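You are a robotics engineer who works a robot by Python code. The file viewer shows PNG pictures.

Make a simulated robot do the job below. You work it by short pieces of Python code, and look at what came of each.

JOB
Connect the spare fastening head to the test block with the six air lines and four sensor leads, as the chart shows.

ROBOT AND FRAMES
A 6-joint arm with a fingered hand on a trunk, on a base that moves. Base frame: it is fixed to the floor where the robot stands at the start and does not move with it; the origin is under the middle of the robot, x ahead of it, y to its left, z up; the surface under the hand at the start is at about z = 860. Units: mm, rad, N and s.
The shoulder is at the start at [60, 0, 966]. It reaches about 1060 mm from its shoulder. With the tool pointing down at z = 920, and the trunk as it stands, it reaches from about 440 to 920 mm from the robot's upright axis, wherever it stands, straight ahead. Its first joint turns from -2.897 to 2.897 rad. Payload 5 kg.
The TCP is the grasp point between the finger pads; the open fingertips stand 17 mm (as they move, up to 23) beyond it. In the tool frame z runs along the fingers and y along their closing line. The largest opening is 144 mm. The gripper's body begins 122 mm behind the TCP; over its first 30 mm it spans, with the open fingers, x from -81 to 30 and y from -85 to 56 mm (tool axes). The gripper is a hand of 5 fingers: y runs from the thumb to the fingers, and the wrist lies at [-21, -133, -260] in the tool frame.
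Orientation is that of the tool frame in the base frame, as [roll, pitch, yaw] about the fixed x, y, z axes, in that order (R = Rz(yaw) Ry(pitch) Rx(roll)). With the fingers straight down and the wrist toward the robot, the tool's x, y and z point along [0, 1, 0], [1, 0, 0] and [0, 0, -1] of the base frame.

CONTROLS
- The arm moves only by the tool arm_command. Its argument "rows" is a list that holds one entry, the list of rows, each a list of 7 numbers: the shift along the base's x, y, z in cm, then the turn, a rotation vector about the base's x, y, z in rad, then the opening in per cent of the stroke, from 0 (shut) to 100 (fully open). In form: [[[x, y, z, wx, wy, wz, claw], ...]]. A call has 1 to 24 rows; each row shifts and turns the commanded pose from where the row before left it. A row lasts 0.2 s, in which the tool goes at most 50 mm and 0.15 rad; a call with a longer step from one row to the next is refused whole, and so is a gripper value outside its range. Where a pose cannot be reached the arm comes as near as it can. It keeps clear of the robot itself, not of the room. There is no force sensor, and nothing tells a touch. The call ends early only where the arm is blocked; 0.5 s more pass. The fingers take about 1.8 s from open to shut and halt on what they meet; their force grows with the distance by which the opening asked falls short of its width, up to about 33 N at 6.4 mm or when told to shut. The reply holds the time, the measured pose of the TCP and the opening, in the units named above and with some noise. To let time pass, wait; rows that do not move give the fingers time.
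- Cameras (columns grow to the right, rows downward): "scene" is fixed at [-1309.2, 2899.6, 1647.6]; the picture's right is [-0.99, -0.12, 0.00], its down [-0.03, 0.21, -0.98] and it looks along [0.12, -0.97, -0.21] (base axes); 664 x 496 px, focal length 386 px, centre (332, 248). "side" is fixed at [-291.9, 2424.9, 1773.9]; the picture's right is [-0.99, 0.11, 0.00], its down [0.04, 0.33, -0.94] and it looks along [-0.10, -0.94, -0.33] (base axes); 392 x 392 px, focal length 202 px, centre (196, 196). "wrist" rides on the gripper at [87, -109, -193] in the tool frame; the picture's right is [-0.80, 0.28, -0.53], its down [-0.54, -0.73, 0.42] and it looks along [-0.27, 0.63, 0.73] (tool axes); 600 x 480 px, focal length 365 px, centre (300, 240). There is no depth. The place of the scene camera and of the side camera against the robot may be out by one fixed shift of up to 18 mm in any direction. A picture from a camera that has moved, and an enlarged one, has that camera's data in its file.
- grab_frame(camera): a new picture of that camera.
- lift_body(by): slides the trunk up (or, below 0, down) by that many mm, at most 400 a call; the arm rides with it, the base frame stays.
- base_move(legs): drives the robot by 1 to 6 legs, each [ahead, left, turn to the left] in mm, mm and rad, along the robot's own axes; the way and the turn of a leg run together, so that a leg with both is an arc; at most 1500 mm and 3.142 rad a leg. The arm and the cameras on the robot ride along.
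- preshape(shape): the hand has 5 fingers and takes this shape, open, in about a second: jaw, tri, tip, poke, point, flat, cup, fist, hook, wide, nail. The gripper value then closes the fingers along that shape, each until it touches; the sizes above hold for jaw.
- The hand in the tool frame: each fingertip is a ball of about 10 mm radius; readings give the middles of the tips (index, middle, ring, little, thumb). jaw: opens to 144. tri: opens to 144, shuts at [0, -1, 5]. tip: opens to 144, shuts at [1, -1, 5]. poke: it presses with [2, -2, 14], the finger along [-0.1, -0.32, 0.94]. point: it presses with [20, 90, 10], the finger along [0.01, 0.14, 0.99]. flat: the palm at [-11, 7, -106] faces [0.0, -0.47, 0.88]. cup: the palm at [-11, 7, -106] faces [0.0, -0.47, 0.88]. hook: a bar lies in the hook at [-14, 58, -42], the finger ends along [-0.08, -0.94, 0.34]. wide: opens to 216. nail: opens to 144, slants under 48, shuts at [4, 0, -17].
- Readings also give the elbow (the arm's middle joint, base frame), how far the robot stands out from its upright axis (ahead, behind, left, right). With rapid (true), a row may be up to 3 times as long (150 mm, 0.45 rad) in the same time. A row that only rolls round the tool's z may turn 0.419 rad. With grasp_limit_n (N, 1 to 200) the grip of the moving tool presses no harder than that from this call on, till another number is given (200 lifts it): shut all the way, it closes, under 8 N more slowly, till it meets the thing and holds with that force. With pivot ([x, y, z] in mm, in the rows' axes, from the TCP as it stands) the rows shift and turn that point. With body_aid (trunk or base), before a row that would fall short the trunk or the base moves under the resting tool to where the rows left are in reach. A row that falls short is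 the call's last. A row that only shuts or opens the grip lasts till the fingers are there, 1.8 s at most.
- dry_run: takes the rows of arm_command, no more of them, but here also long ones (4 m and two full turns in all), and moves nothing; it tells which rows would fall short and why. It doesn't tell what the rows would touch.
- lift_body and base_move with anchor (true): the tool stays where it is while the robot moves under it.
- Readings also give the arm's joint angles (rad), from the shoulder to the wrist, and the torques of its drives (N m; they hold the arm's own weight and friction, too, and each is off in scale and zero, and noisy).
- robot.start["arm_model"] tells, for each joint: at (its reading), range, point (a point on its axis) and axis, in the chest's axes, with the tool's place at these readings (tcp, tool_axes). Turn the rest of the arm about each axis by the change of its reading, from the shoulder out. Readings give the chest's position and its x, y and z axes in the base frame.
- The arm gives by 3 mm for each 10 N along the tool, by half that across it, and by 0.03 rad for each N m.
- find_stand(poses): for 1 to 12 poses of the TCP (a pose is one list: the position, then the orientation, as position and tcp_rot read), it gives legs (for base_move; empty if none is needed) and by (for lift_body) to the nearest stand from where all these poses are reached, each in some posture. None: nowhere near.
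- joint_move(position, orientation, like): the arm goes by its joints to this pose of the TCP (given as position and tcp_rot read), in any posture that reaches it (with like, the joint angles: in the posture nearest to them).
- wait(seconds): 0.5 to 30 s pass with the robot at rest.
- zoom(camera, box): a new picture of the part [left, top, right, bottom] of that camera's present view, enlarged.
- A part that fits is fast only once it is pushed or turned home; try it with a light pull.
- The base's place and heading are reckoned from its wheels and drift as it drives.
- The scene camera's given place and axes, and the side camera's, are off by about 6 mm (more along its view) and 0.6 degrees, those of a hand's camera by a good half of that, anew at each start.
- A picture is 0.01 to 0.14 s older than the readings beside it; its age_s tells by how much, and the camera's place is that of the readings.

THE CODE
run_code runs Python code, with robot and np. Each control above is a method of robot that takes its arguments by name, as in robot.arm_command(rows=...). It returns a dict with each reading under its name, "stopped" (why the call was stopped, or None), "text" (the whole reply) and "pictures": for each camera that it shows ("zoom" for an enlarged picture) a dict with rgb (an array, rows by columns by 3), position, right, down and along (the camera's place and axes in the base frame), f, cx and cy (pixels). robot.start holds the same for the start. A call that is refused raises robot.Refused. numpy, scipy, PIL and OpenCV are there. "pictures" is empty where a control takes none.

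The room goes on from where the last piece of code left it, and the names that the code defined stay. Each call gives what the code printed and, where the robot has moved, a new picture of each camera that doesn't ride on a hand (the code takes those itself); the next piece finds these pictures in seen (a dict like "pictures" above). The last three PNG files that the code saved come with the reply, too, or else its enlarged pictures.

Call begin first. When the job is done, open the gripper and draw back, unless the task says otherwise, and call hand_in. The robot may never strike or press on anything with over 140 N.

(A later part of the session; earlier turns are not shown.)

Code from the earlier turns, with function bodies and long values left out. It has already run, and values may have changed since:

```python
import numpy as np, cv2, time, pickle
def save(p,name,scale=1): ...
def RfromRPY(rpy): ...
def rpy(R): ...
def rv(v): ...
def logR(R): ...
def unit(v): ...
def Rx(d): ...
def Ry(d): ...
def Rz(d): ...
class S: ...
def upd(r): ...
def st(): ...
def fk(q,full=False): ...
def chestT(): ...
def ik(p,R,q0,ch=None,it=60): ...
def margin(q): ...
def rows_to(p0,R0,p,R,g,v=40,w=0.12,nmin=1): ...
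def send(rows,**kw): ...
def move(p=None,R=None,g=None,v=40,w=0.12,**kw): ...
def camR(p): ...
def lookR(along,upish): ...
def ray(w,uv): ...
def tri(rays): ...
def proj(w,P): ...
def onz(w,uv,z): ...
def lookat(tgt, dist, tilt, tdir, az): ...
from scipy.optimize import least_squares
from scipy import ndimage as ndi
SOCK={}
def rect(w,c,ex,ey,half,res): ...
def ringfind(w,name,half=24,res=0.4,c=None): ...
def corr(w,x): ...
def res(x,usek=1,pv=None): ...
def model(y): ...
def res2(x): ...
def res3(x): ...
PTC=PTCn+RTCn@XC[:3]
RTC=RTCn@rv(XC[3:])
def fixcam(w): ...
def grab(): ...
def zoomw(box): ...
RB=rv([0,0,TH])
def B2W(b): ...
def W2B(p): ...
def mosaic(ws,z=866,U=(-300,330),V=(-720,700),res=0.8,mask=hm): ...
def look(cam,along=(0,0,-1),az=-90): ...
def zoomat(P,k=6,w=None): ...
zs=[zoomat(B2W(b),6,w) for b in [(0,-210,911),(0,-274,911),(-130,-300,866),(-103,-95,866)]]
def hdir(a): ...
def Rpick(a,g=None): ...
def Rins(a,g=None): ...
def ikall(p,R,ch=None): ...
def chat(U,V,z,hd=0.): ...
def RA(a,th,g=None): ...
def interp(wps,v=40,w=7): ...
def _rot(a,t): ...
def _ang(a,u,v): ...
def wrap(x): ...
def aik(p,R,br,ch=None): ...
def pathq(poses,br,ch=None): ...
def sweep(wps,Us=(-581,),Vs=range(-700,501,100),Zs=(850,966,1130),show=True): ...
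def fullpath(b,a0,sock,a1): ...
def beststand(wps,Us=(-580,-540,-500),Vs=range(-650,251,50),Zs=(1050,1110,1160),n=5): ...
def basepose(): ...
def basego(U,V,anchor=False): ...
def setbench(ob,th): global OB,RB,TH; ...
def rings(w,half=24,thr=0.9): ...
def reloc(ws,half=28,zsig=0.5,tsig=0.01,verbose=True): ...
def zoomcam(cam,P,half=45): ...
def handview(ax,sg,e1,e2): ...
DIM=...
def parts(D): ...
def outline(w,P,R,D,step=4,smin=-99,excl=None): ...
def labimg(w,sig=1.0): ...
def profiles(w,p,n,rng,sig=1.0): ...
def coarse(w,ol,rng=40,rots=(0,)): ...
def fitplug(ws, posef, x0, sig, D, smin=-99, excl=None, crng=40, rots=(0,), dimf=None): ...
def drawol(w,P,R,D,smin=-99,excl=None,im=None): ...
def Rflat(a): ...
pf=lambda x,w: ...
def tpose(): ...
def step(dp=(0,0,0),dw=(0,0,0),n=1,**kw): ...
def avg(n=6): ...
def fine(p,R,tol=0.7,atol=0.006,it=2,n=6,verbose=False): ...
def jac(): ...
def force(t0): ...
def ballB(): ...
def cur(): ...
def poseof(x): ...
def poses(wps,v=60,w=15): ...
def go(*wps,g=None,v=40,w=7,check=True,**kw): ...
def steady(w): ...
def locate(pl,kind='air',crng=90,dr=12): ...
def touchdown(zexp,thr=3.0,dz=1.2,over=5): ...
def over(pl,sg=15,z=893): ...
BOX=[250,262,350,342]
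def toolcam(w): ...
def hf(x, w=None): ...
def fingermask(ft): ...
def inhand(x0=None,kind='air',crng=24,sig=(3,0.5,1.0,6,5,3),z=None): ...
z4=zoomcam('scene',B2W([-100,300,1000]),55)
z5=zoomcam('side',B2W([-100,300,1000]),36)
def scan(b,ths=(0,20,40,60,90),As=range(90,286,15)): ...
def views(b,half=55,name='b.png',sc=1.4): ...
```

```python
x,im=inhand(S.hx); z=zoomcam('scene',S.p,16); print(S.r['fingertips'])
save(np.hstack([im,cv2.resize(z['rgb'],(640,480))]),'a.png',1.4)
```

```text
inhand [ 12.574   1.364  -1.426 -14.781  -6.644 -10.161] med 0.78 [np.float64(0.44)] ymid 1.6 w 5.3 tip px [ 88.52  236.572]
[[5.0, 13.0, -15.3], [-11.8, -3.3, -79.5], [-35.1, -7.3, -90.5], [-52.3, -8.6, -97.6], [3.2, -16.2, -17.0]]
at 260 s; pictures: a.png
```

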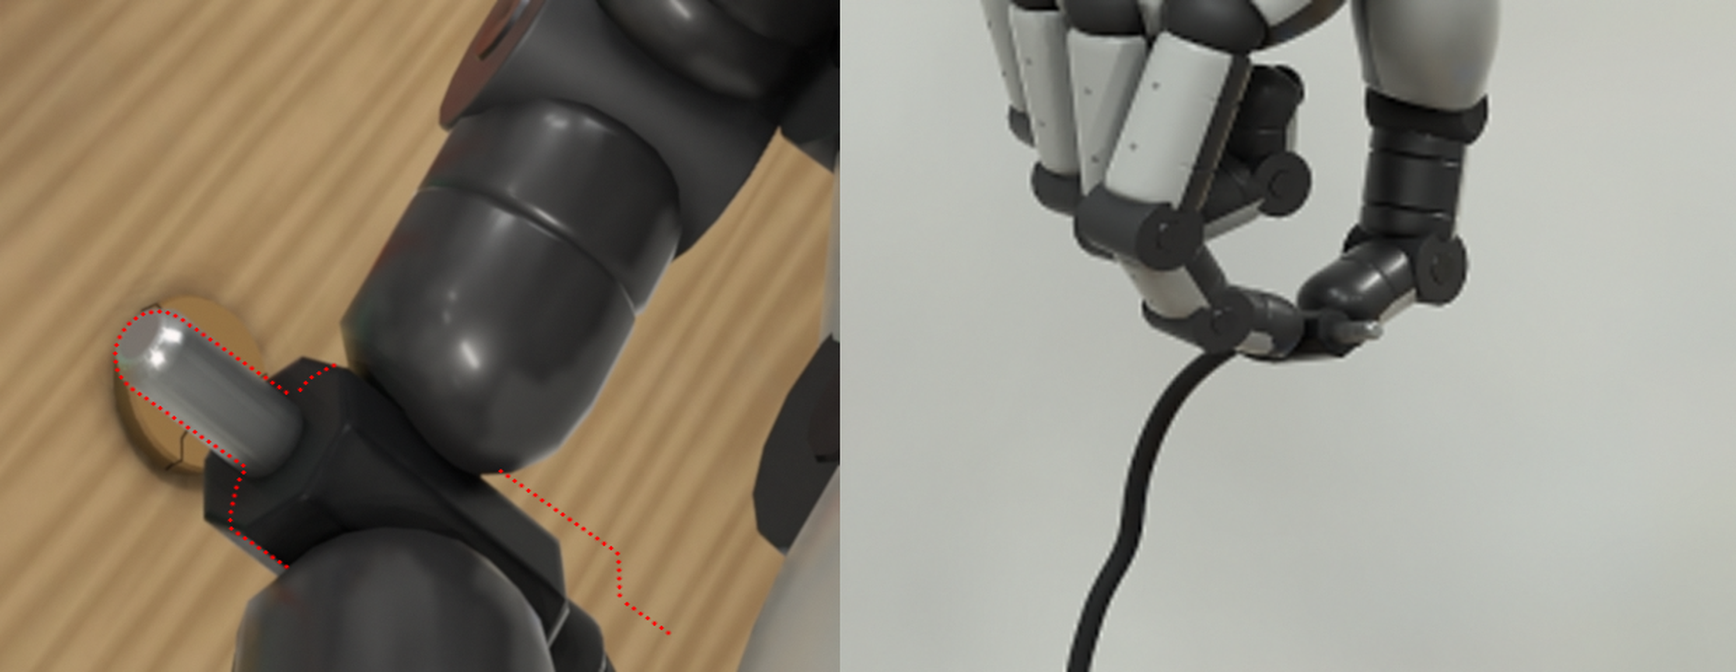

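```python
go((-125,430,1340,195,25),(-125,415,1305,195,25),(-110,330,1245,205,20),(-90,220,1150,220,20),(-70,90,1020,235,15),v=15,w=4)
views([-50,200,950],50); print(S.w,cur())
print(beststand([(-70,90,1020,235,15),(0,-63,960,270,0),(0,-63,922,270,0),(0,-30,980,250,20),(0,0,980,200,90),(0,0,926,200,90)],Us=(-600,-560,-520),Vs=range(-300,251,50),Zs=(1154,),n=6))
```

```text
5.5 [ -72.914   90.667 1020.84   234.95    15.187]
[(np.float64(0.3), -600, -100, 1154), (np.float64(0.27), -600, -150, 1154), (np.float64(0.27), -600, -250, 1154), (np.float64(0.26), -600, -50, 1154), (np.float64(0.26), -600, -200, 1154), (np.float64(0.19), -560, -50, 1154)]
at 272 s; pictures: scene, side, b.png
```

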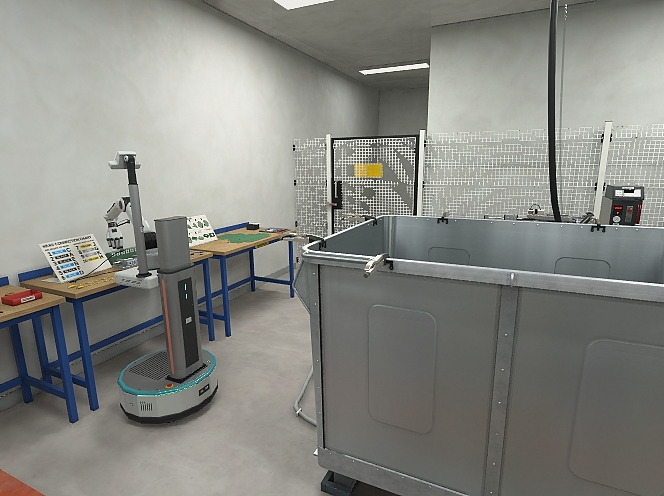

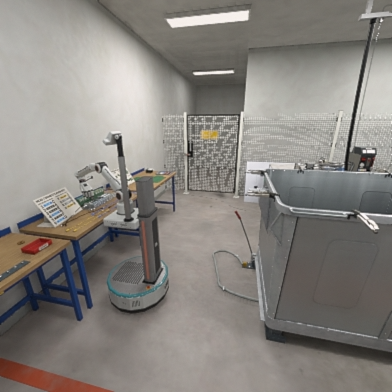

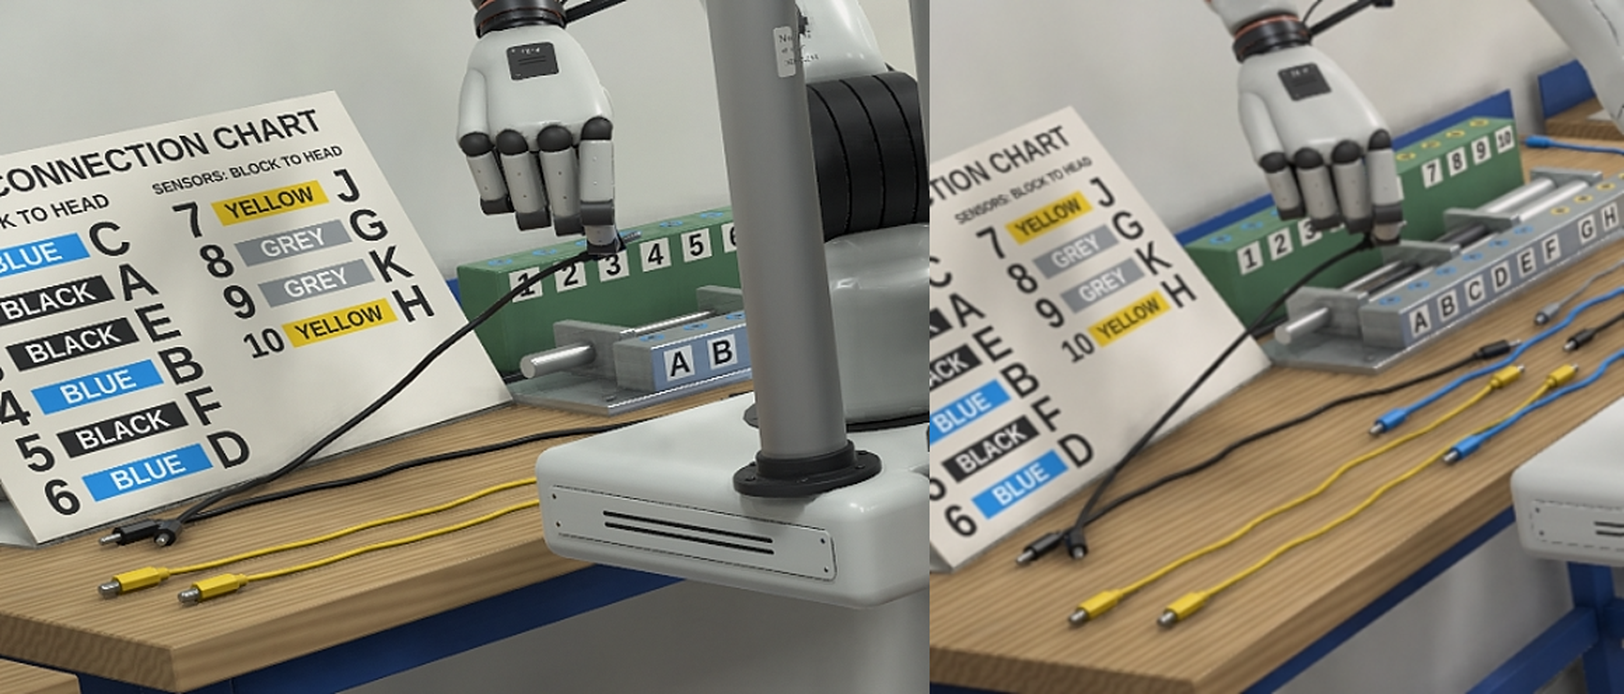

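```python
r=basego(-600,-100,anchor=True); print(cur(),S.w,r['time_s'])
go((-40,30,985,262,0),v=20); avg(5); w=steady(grab()); reloc([w])
x,im=inhand([12,1.5,-5,-35,0,0],crng=40,sig=(3,1,2,20,4,20))
save(np.hstack([w['rgb'],im]),'a.png',1.4); views([-50,200,950],50)
```

```text
base (array([-602.443, -103.21 ]), np.float64(0.0003394194049861077))
[ -70.974   86.265 1020.236  234.348   15.302] 5.6 279.6
reloc ['A', 'B', 'C', 'D'] shift [3.479 2.471 0.068] dth 0.0070 rms px 0.11
inhand [ 13.983   1.262  -2.506 -32.662   2.201   2.387] med 0.46 [np.float64(0.61)] ymid 2.0 w 4.2 tip px [ 88.32  241.392]
at 283 s; pictures: scene, side, a.png, b.png
```

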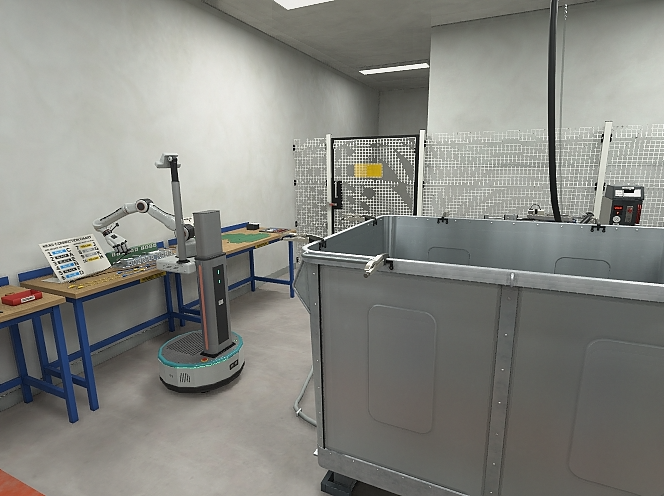

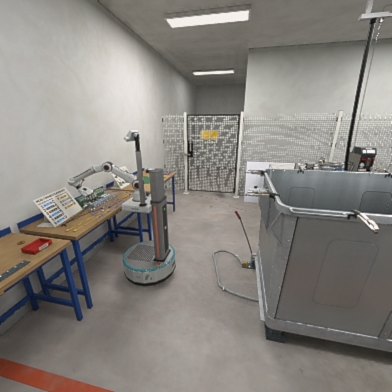

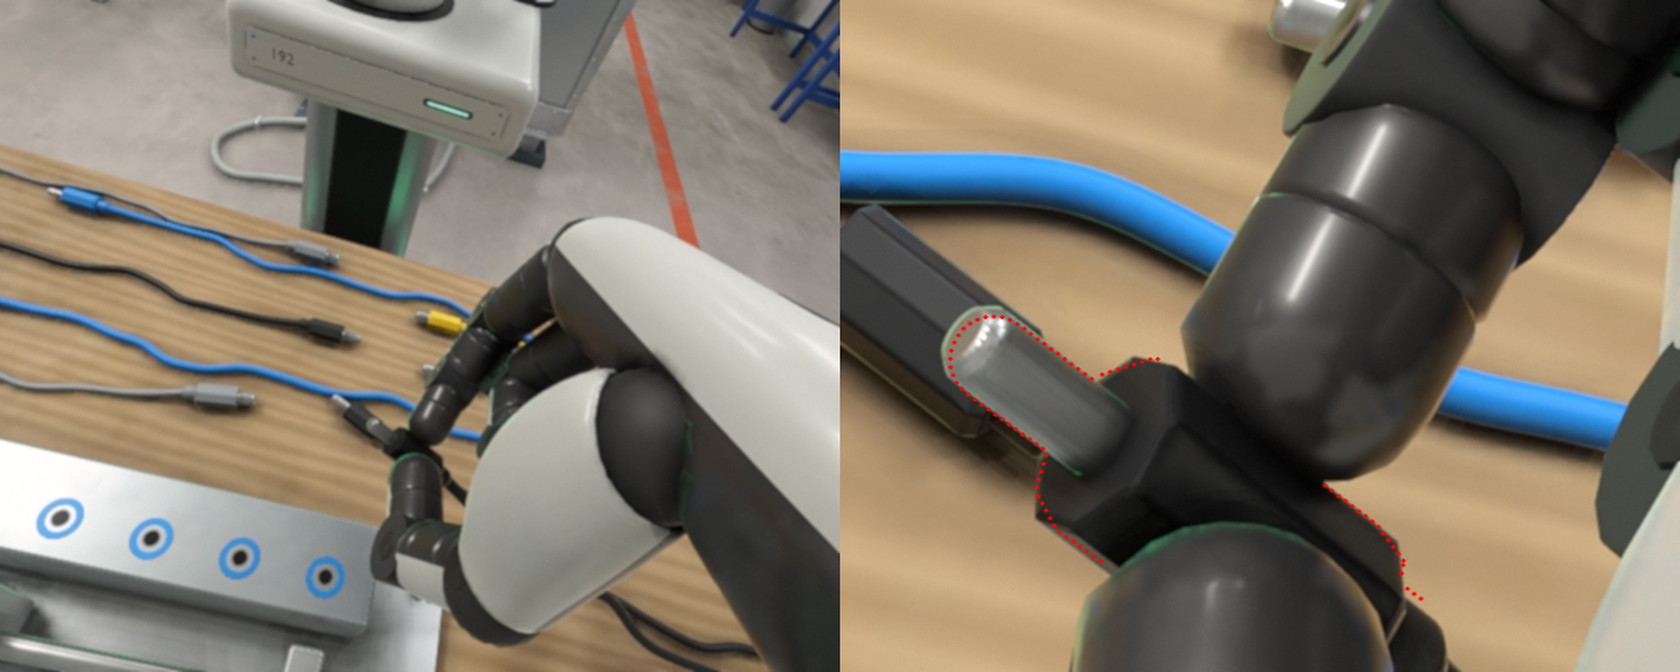

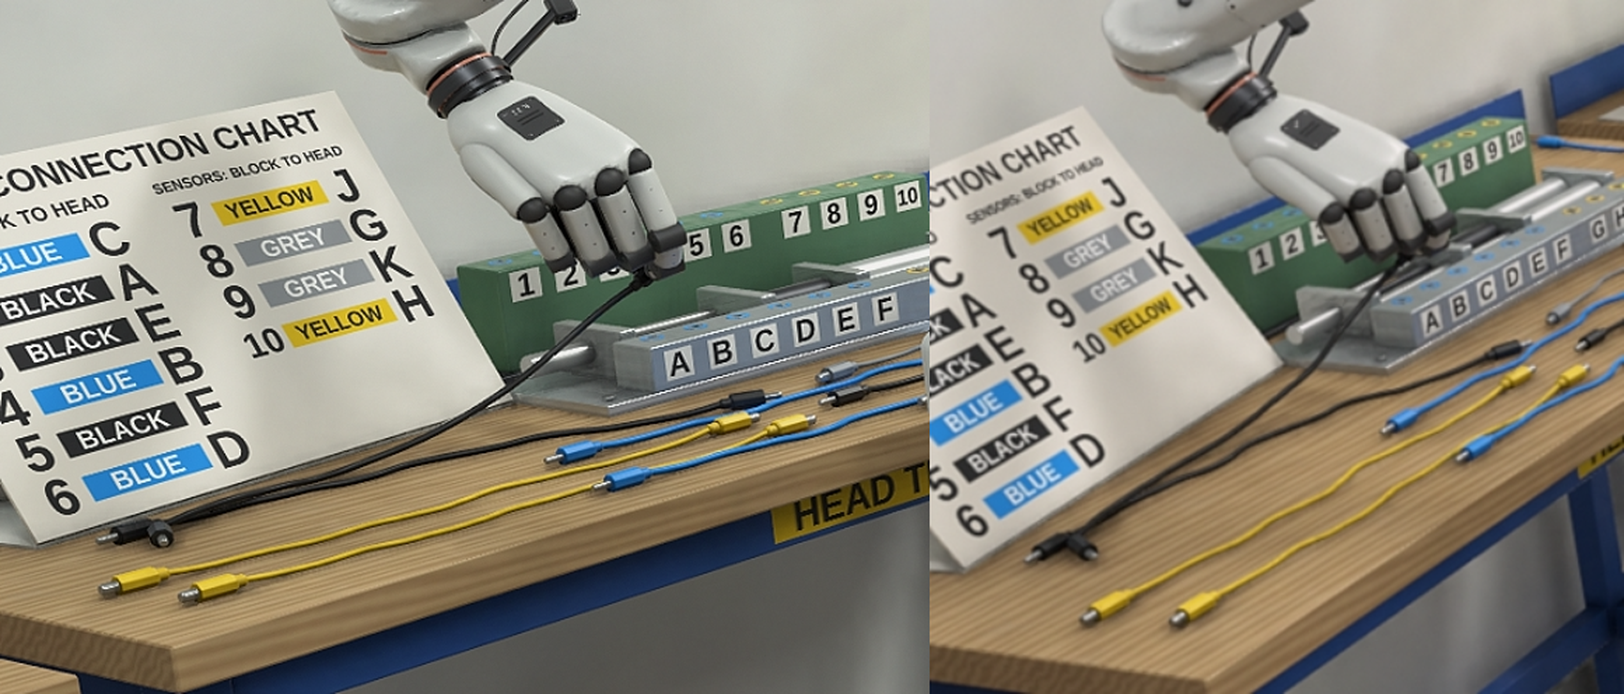

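```python
go((-10,-78,955,268,0),(0,-63,945,268,0),v=15)
fine(*poseof((0,-63,943,268,0)),n=3,it=1)
step((0,0,-10),n=3); x,im0=inhand([12,1.5,-5,-20,0,0],crng=40,sig=(3,1,2,20,4,20))
F=touchdown(923.0,thr=4); x,im1=inhand([13,1.5,-5,0,0,0],crng=40,sig=(3,1,2,20,4,20))
save(np.hstack([im0,im1]),'a.png',1.4); views([-50,200,950],50)
```

```text
inhand [ 14.197   4.113  -2.096 -22.604   5.834  -9.627] med 0.42 [np.float64(0.7)] ymid 2.5 w 4.3 tip px [ 59.978 276.432]
  cmd 926.6 [ -1.298 -62.65  926.893] [ 0.244 -0.166  2.37 ]
  cmd 925.4 [ -0.064 -62.241 925.993] [-1.13  -0.356  4.232]
inhand [15.428  2.605 -5.292 -3.252 -0.782 -5.865] med 0.29 [np.float64(0.79)] ymid 1.1 w 4.4 tip px [ 38.357 275.642]
at 296 s; pictures: scene, side, a.png, b.png
```

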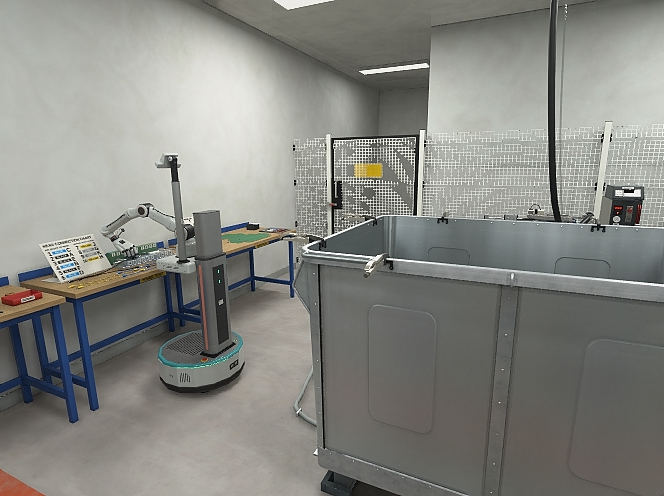

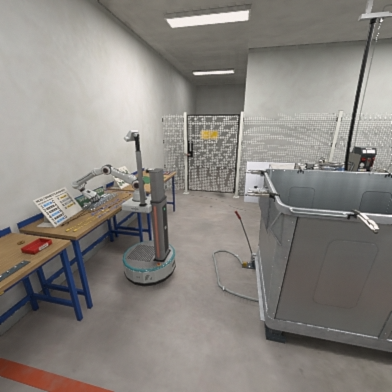

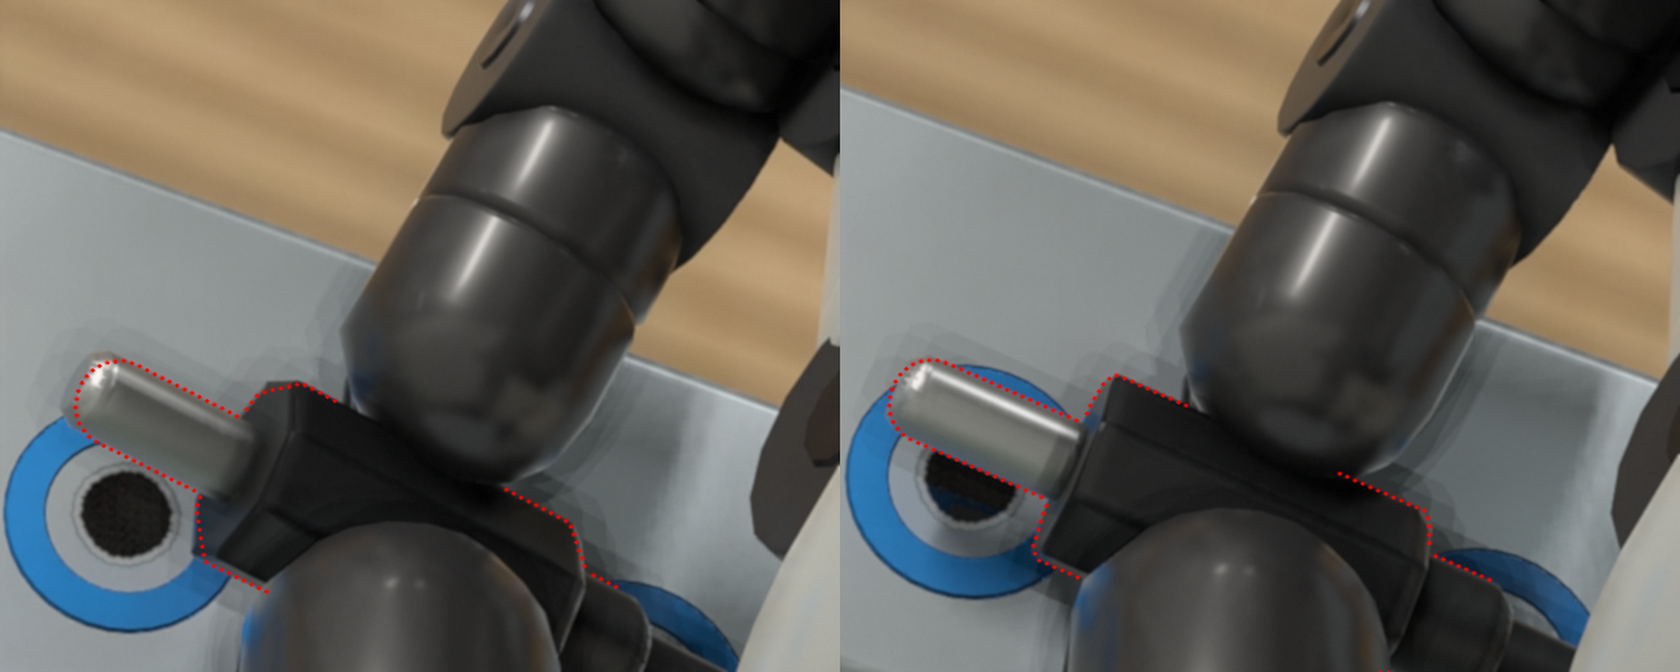

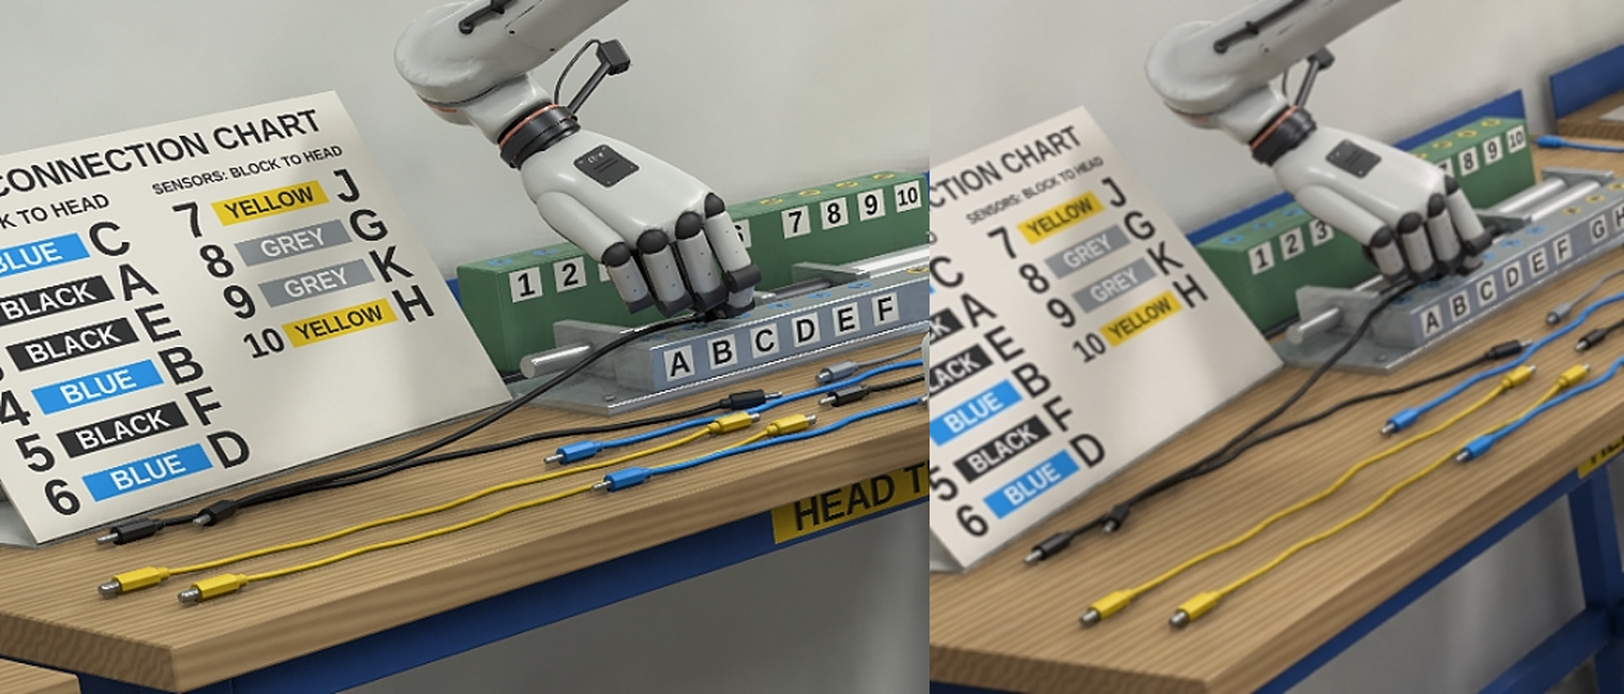

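```python
t0=S.tq.copy(); S.g=10; step(grasp_limit_n=4); step(); print(S.w,S.r['fingertips'][0],S.r['fingertips'][4]); za=zoomw(BOX)
for k in range(3):
    step((0,0,-1.6)); avg(2); print(ballB(),force(t0),S.w)
S.g=0; step(grasp_limit_n=8); step(); print(S.w,S.r['fingertips'][0],S.r['fingertips'][4]); step(grasp_limit_n=16); step(); print(S.w)
x,im1=inhand([15,1.5,-5,0,0,0],crng=40,sig=(3,1,2,5,4,20))
save(np.hstack([za['rgb'],im1]),'a.png',1.4)
```

```text
14.3 [4.5, 18.9, -14.2] [2.1, -18.9, -18.4]
[ -0.712 -61.478 923.287] [ 0.94   0.389 -4.425] 14.3
[  0.157 -61.716 922.737] [ 0.657  0.37  -2.831] 15.2
[ -0.111 -61.559 921.14 ] [0.376 0.253 0.001] 15.9
9.7 [3.7, 13.6, -15.7] [3.5, -15.5, -18.6]
8.6
inhand [15.481  2.354 -2.312 -0.664  3.215 -4.366] med 0.27 [np.float64(0.87)] ymid 0.9 w 8.6 tip px [ 38.448 271.243]
at 305 s; pictures: scene, side, a.png
```

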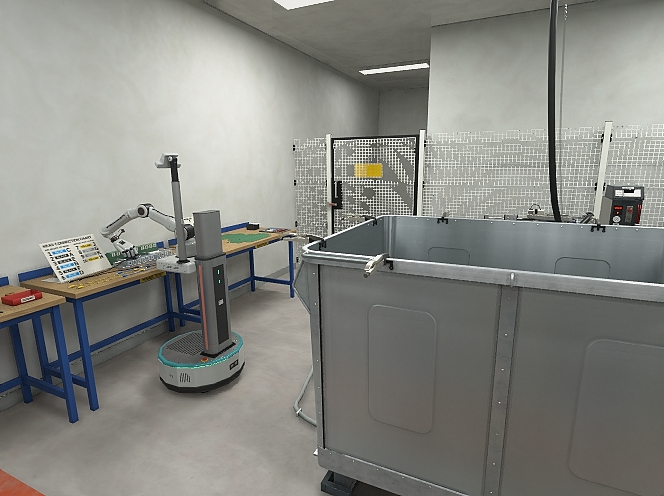

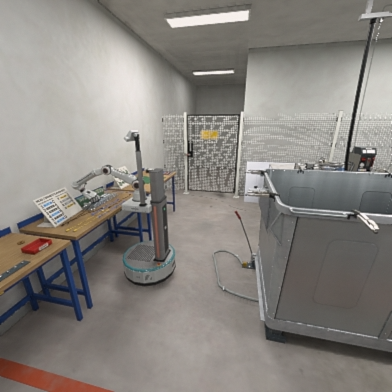

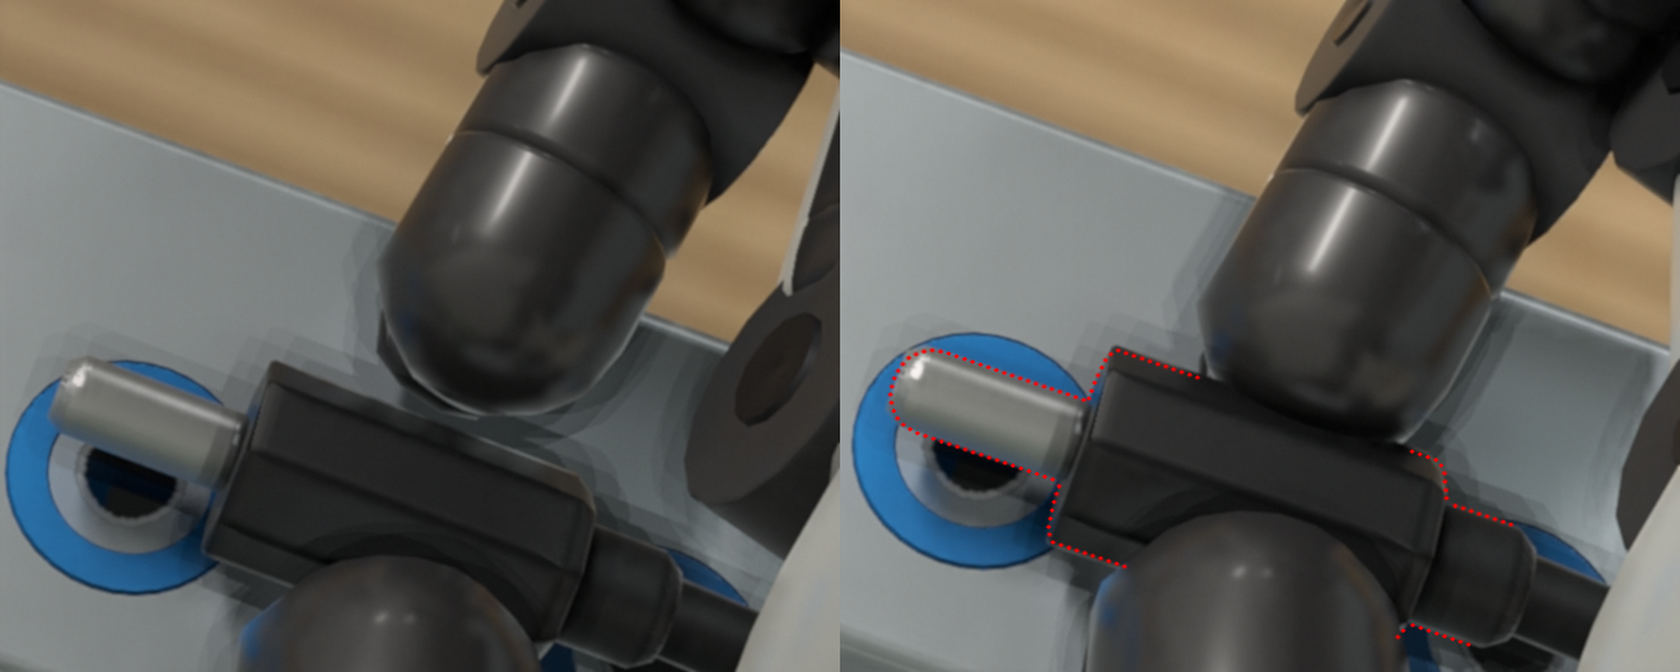

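```python
step((0,0,20),n=3)
go((-20,-30,965,250,5),(-20,0,985,200,25),(-5,0,985,185,60),(0,0,980,185,90),v=20,w=6); print(S.w)
avg(3); w=steady(grab())
x,im1=inhand(S.hx,crng=40,sig=(3,1,1.5,15,4,20))
save(np.hstack([w['rgb'],im1]),'a.png',1.4); views([-20,50,950],30)
```

```text
7.3
inhand [ 16.946   2.663  -2.82  -10.461   3.827  -7.662] med 0.52 [np.float64(0.94)] ymid 0.6 w 7.5 tip px [ 27.946 262.333]
at 316 s; pictures: scene, side, a.png, b.png
```

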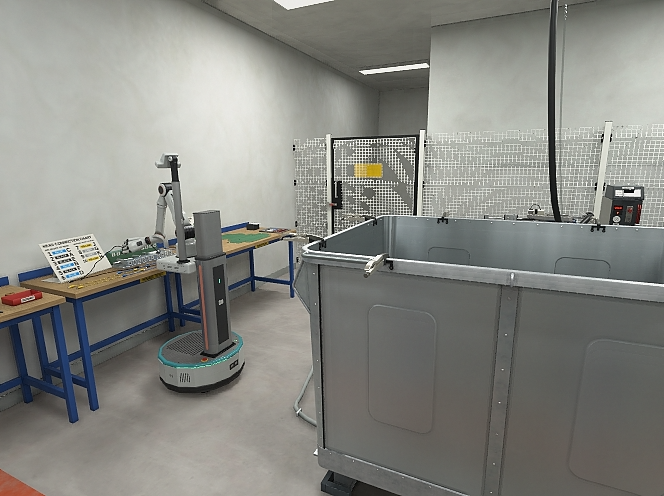

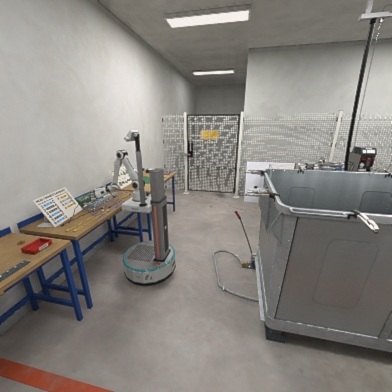

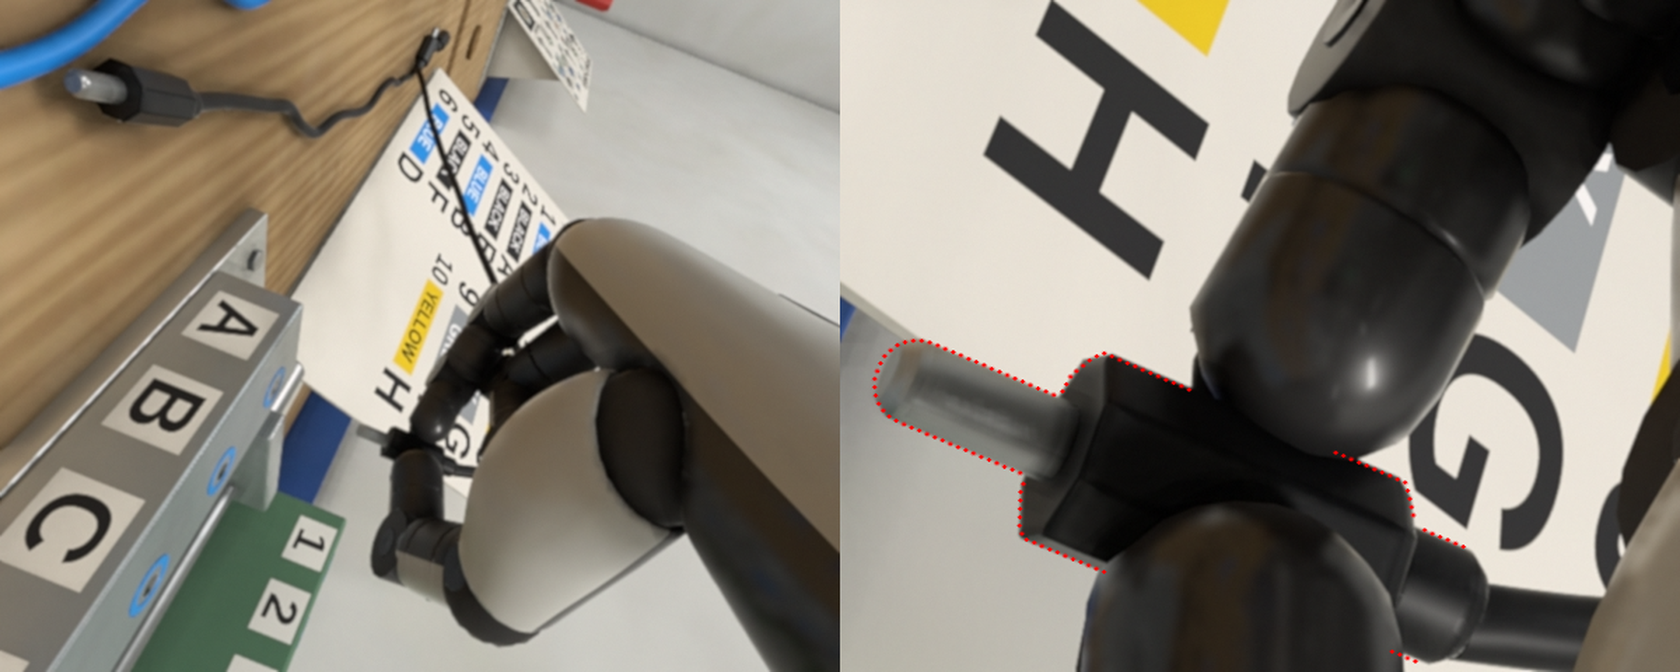

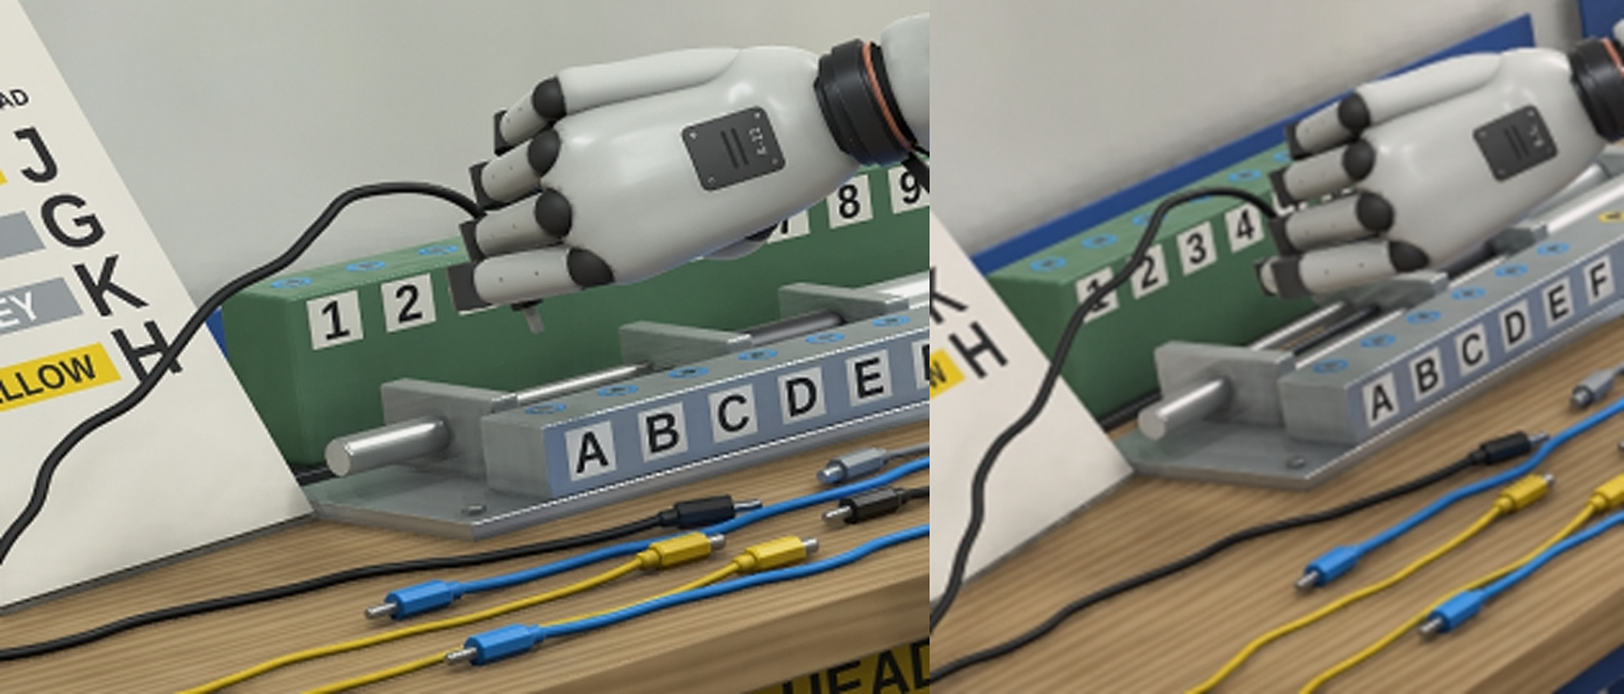

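```python
def circle_pts(c,r,n=72):
    t=np.arange(n)*2*np.pi/n; return c+r*np.c_[np.cos(t),np.sin(t),np.zeros(n)]
def setcam(w,pT,RT):
    w=dict(w); Rc=RT@RTC; w['position']=pT+RT@PTC; w['right'],w['down'],w['along']=Rc.T; return w
def ringscore(z,yellow):
    f=z['rgb'].astype(np.float32); sc=(f[...,0]-f[...,2]) if yellow else (f[...,2]-f[...,0])
    return cv2.GaussianBlur(sc,(0,0),0.8)
RO,RI=9.5,6.3
def isy(n): return n in ('G','H','J','K','7','8','9','10')
def camfix(names,show=False,psig=1.5,rsig=0.002,crng=60,quiet=False):
    p0,R0=S.p.copy(),S.R.copy(); w=setcam(dict(f=364.9,cx=300.,cy=240.),p0,R0); Zs=[]
    def pose(x):
        R=rv(x[3:])@R0; return p0+R0@PTC+x[:3]-R@PTC,R
    for n in names:
        uv=proj(w,SOCK[n])[0]
        if not(15<uv[0]<585 and 15<uv[1]<465): continue
        z=zoomat(SOCK[n],6,w); zc=setcam(z,p0,R0); sc=ringscore(z,isy(n))
        T=np.zeros(sc.shape,np.uint8)
        cv2.fillPoly(T,[np.round((proj(zc,circle_pts(SOCK[n],RO))-0.5)*8).astype(np.int32)],255,cv2.LINE_AA,3); cv2.fillPoly(T,[np.round((proj(zc,circle_pts(SOCK[n],RI))-0.5)*8).astype(np.int32)],0,cv2.LINE_AA,3)
        ys,xs=np.nonzero(T); 
        if len(ys)<50: continue
        y0,y1,x0,x1=max(ys.min()-6,0),min(ys.max()+7,480),max(xs.min()-6,0),min(xs.max()+7,600)
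        m=cv2.matchTemplate(sc,T[y0:y1,x0:x1].astype(np.float32),cv2.TM_CCOEFF_NORMED)
        yy,xx=np.mgrid[:m.shape[0],:m.shape[1]]; m[(np.abs(yy-y0)>crng)|(np.abs(xx-x0)>crng)]=-1
        iy,ix=np.unravel_index(m.argmax(),m.shape)
        if m.max()>0.55: Zs.append((n,z,sc,proj(zc,SOCK[n])[0]+[ix-x0,iy-y0],m.max()))
    if not Zs: print('camfix: no rings'); return None
    pr=lambda x:np.r_[x[:3]/psig,x[3:]/rsig]; xs=[1,1,1,.003,.003,.003]
    x=least_squares(lambda x:np.r_[np.ravel([(proj(setcam(z,*pose(x)),SOCK[n])[0]-uv)/1.5 for n,z,sc,uv,q in Zs]),pr(x)],np.zeros(6),x_scale=xs).x
    for rng in (5,3,2):
        E=[]
        for n,z,sc,uv,q in Zs:
            zc=setcam(z,*pose(x))
            for r,sg in ((RO,-1),(RI,1)):
                X=circle_pts(SOCK[n],r); p=proj(zc,X); tg=np.roll(p,-1,0)-np.roll(p,1,0); nn=np.c_[tg[:,1],-tg[:,0]]; nn/=np.linalg.norm(nn,axis=1)[:,None]
                nn*=np.sign(((p-p.mean(0))*nn).sum(1))[:,None]
                t=np.arange(-rng-.5,rng+.51,.5); qq=(p[:,None]+t[None,:,None]*nn[:,None]-0.5).astype(np.float32)
                v=cv2.remap(sc,qq[...,0],qq[...,1],cv2.INTER_LINEAR,borderMode=cv2.BORDER_REPLICATE); g=sg*(v[:,2:]-v[:,:-2]); t=t[1:-1]
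                i=np.clip(g.argmax(1),1,len(t)-2); j=np.arange(len(i)); a,b,c=g[j,i-1],g[j,i],g[j,i+1]
                ok=(b>=a)&(b>=c)&(b>max(4,0.35*np.percentile(b,80))); dt=t[i]+0.25*(a-c)/np.minimum(a-2*b+c,-1e-6)*ok
                E.append((z,X[ok],(p+dt[:,None]*nn)[ok],nn[ok],sg))
        def f(y):
            return np.concatenate([((proj(setcam(z,*pose(y[:6])),X)-p)*nn).sum(1)-sg*y[6] for z,X,p,nn,sg in E if len(X)])
        s=least_squares(lambda y:np.r_[np.arcsinh(f(y)/0.5)*0.5/1.0,pr(y[:6]),y[6]/0.5],np.r_[x,0],x_scale=xs+[1]); x=s.x[:6]
    pT,RT=pose(x); sd=np.sqrt(np.diag(np.linalg.inv(s.jac.T@s.jac)))
    if not quiet: print('camfix',[(n,round(q,2)) for n,z,sc,uv,q in Zs],'cam shift',RB.T@x[:3],'rot',x[3:]*1000,'med %.2f'%np.median(np.abs(f(s.x))),'bias %.2f'%s.x[6])
    S.fix=(pT,RT); S.fixims=[]
    for n,z,sc,uv,q in Zs:
        im=z['rgb'].astype(np.uint8).copy(); zc=setcam(z,pT,RT)
        for r in (RO,RI):
            for p in proj(zc,circle_pts(SOCK[n],r,36)): cv2.circle(im,(int(p[0]*8-4),int(p[1]*8-4)),7,(255,0,0),-1,cv2.LINE_AA,3)
        S.fixims.append(im)
    return pT,RT
def rel(sock,kind='air',pose=None):
    pT,RT=pose or S.fix; D=DIM[kind]; ax=RB.T@RT@S.hR[:,0]; P=RB.T@(pT+RT@S.hP-SOCK[sock])
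    tip=P+ax*D['Lp']; pin=P-ax*S.hx[0]
    print('tip rel',tip,'pinch axis pt',pin,'tilt %.1f'%np.degrees(np.arccos(-ax[2])),'axis',ax); return tip,pin,ax
# ring radii from the earlier top view
for z,n in ((zs[0],'F'),(zs[1],'G')):
    sc=ringscore(z,isy(n)); m=sc>(sc.max()+np.median(sc))/2; m=ndi.binary_opening(m); lab,k=ndi.label(m); i=np.argmax([(lab==j+1).sum()*(np.abs(np.array(ndi.center_of_mass(lab==j+1))-[240,300]).max()<40) for j in range(k)])+1
    full=ndi.binary_fill_holes(lab==i); dep=(z['position'][2]-911.3); print(n,np.sqrt(full.sum()/np.pi)*dep/z['f'],np.sqrt((full&(lab!=i)).sum()/np.pi)*dep/z['f'])
camfix(['A','B','C']); rel('A'); save(np.hstack(S.fixims),'a.png')
```

```text
F 9.334036076157904 6.486312042478464
G 9.337339665076906 6.258467803768199
camfix [('A', np.float32(0.91)), ('B', np.float32(0.95)), ('C', np.float32(0.95))] cam shift [ 0.184  2.1   -0.255] rot [-1.709 -2.139 -1.709] med 0.29 bias 0.93
tip rel [ 1.825 -2.38  39.013] pinch axis pt [ 7.145  0.299 69.381] tilt 11.1 axis [-0.172 -0.087 -0.981]
at 319 s; pictures: a.png
```

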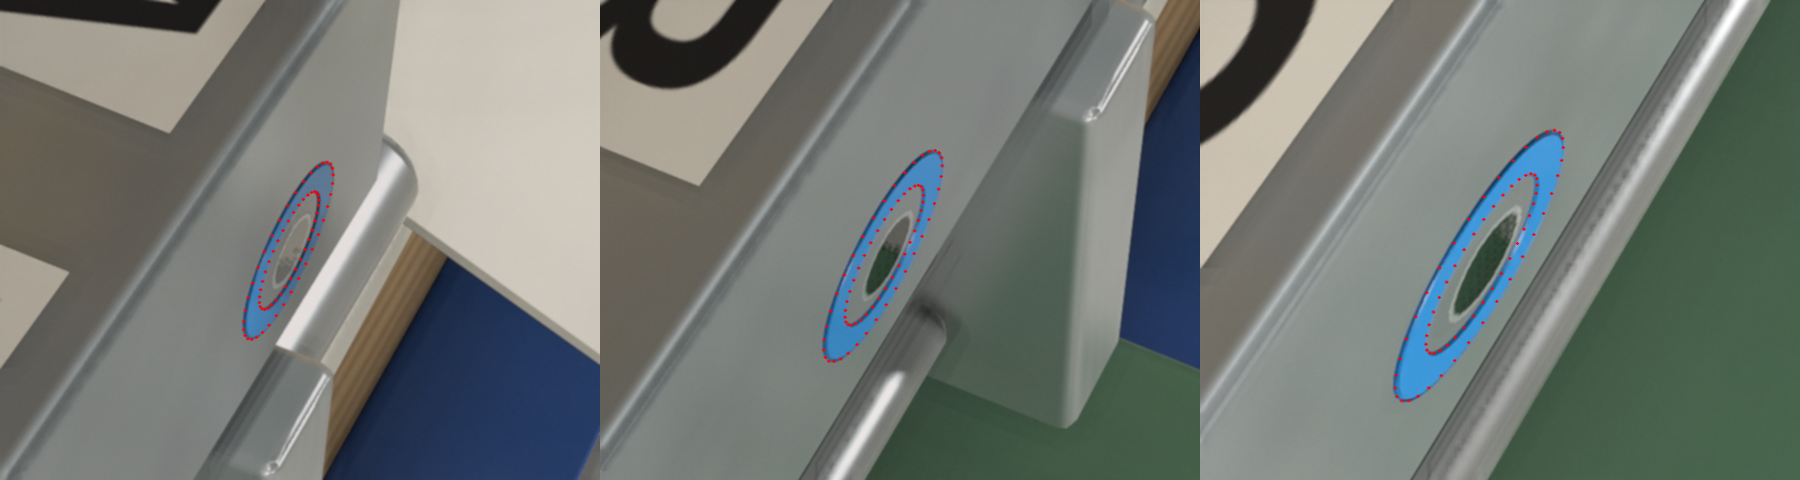

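```python
RO,RI=9.4,6.4
tip,pin,ax=rel('A')
step(RB@(np.array([0,0,5])-tip),n=3); avg(3)
x,im1=inhand(S.hx*[1,0,0,1,1,1]+[0,1.8,-4,0,0,0],crng=20,sig=(3,1,0.7,15,4,20)); camfix(['A','B','C']); tip,pin,ax=rel('A')
z=zoomcam('scene',SOCK['A']+[0,0,15],10); z2=zoomcam('side',SOCK['A']+[0,0,15],8)
save(np.hstack([im1]+S.fixims[:2]),'a.png'); save(np.hstack([z['rgb'],cv2.resize(z2['rgb'],(z['rgb'].shape[0],)*2)]),'b.png',1.3)
print(z['f'],z['rgb'].shape,np.linalg.norm(z['position']-SOCK['A']),RB.T@z['right'])
```

```text
tip rel [ 1.825 -2.38  39.013] pinch axis pt [ 7.145  0.299 69.381] tilt 11.1 axis [-0.172 -0.087 -0.981]
inhand [ 16.964   2.802  -2.902 -10.991   3.653  -7.568] med 0.48 [np.float64(0.93)] ymid 1.1 w 7.9 tip px [ 27.687 262.949]
camfix [('B', np.float32(0.85)), ('C', np.float32(0.86))] cam shift [0.8   1.316 0.436] rot [-0.092  0.389 -0.012] med 0.26 bias 0.72
tip rel [0.336 0.065 4.942] pinch axis pt [ 6.034  2.655 35.267] tilt 11.7 axis [-0.184 -0.084 -0.979]
6172.8 (496, 664, 3) 3465.9961466488176 [-0.904 -0.428  0.   ]
at 323 s; pictures: scene, side, a.png, b.png
```

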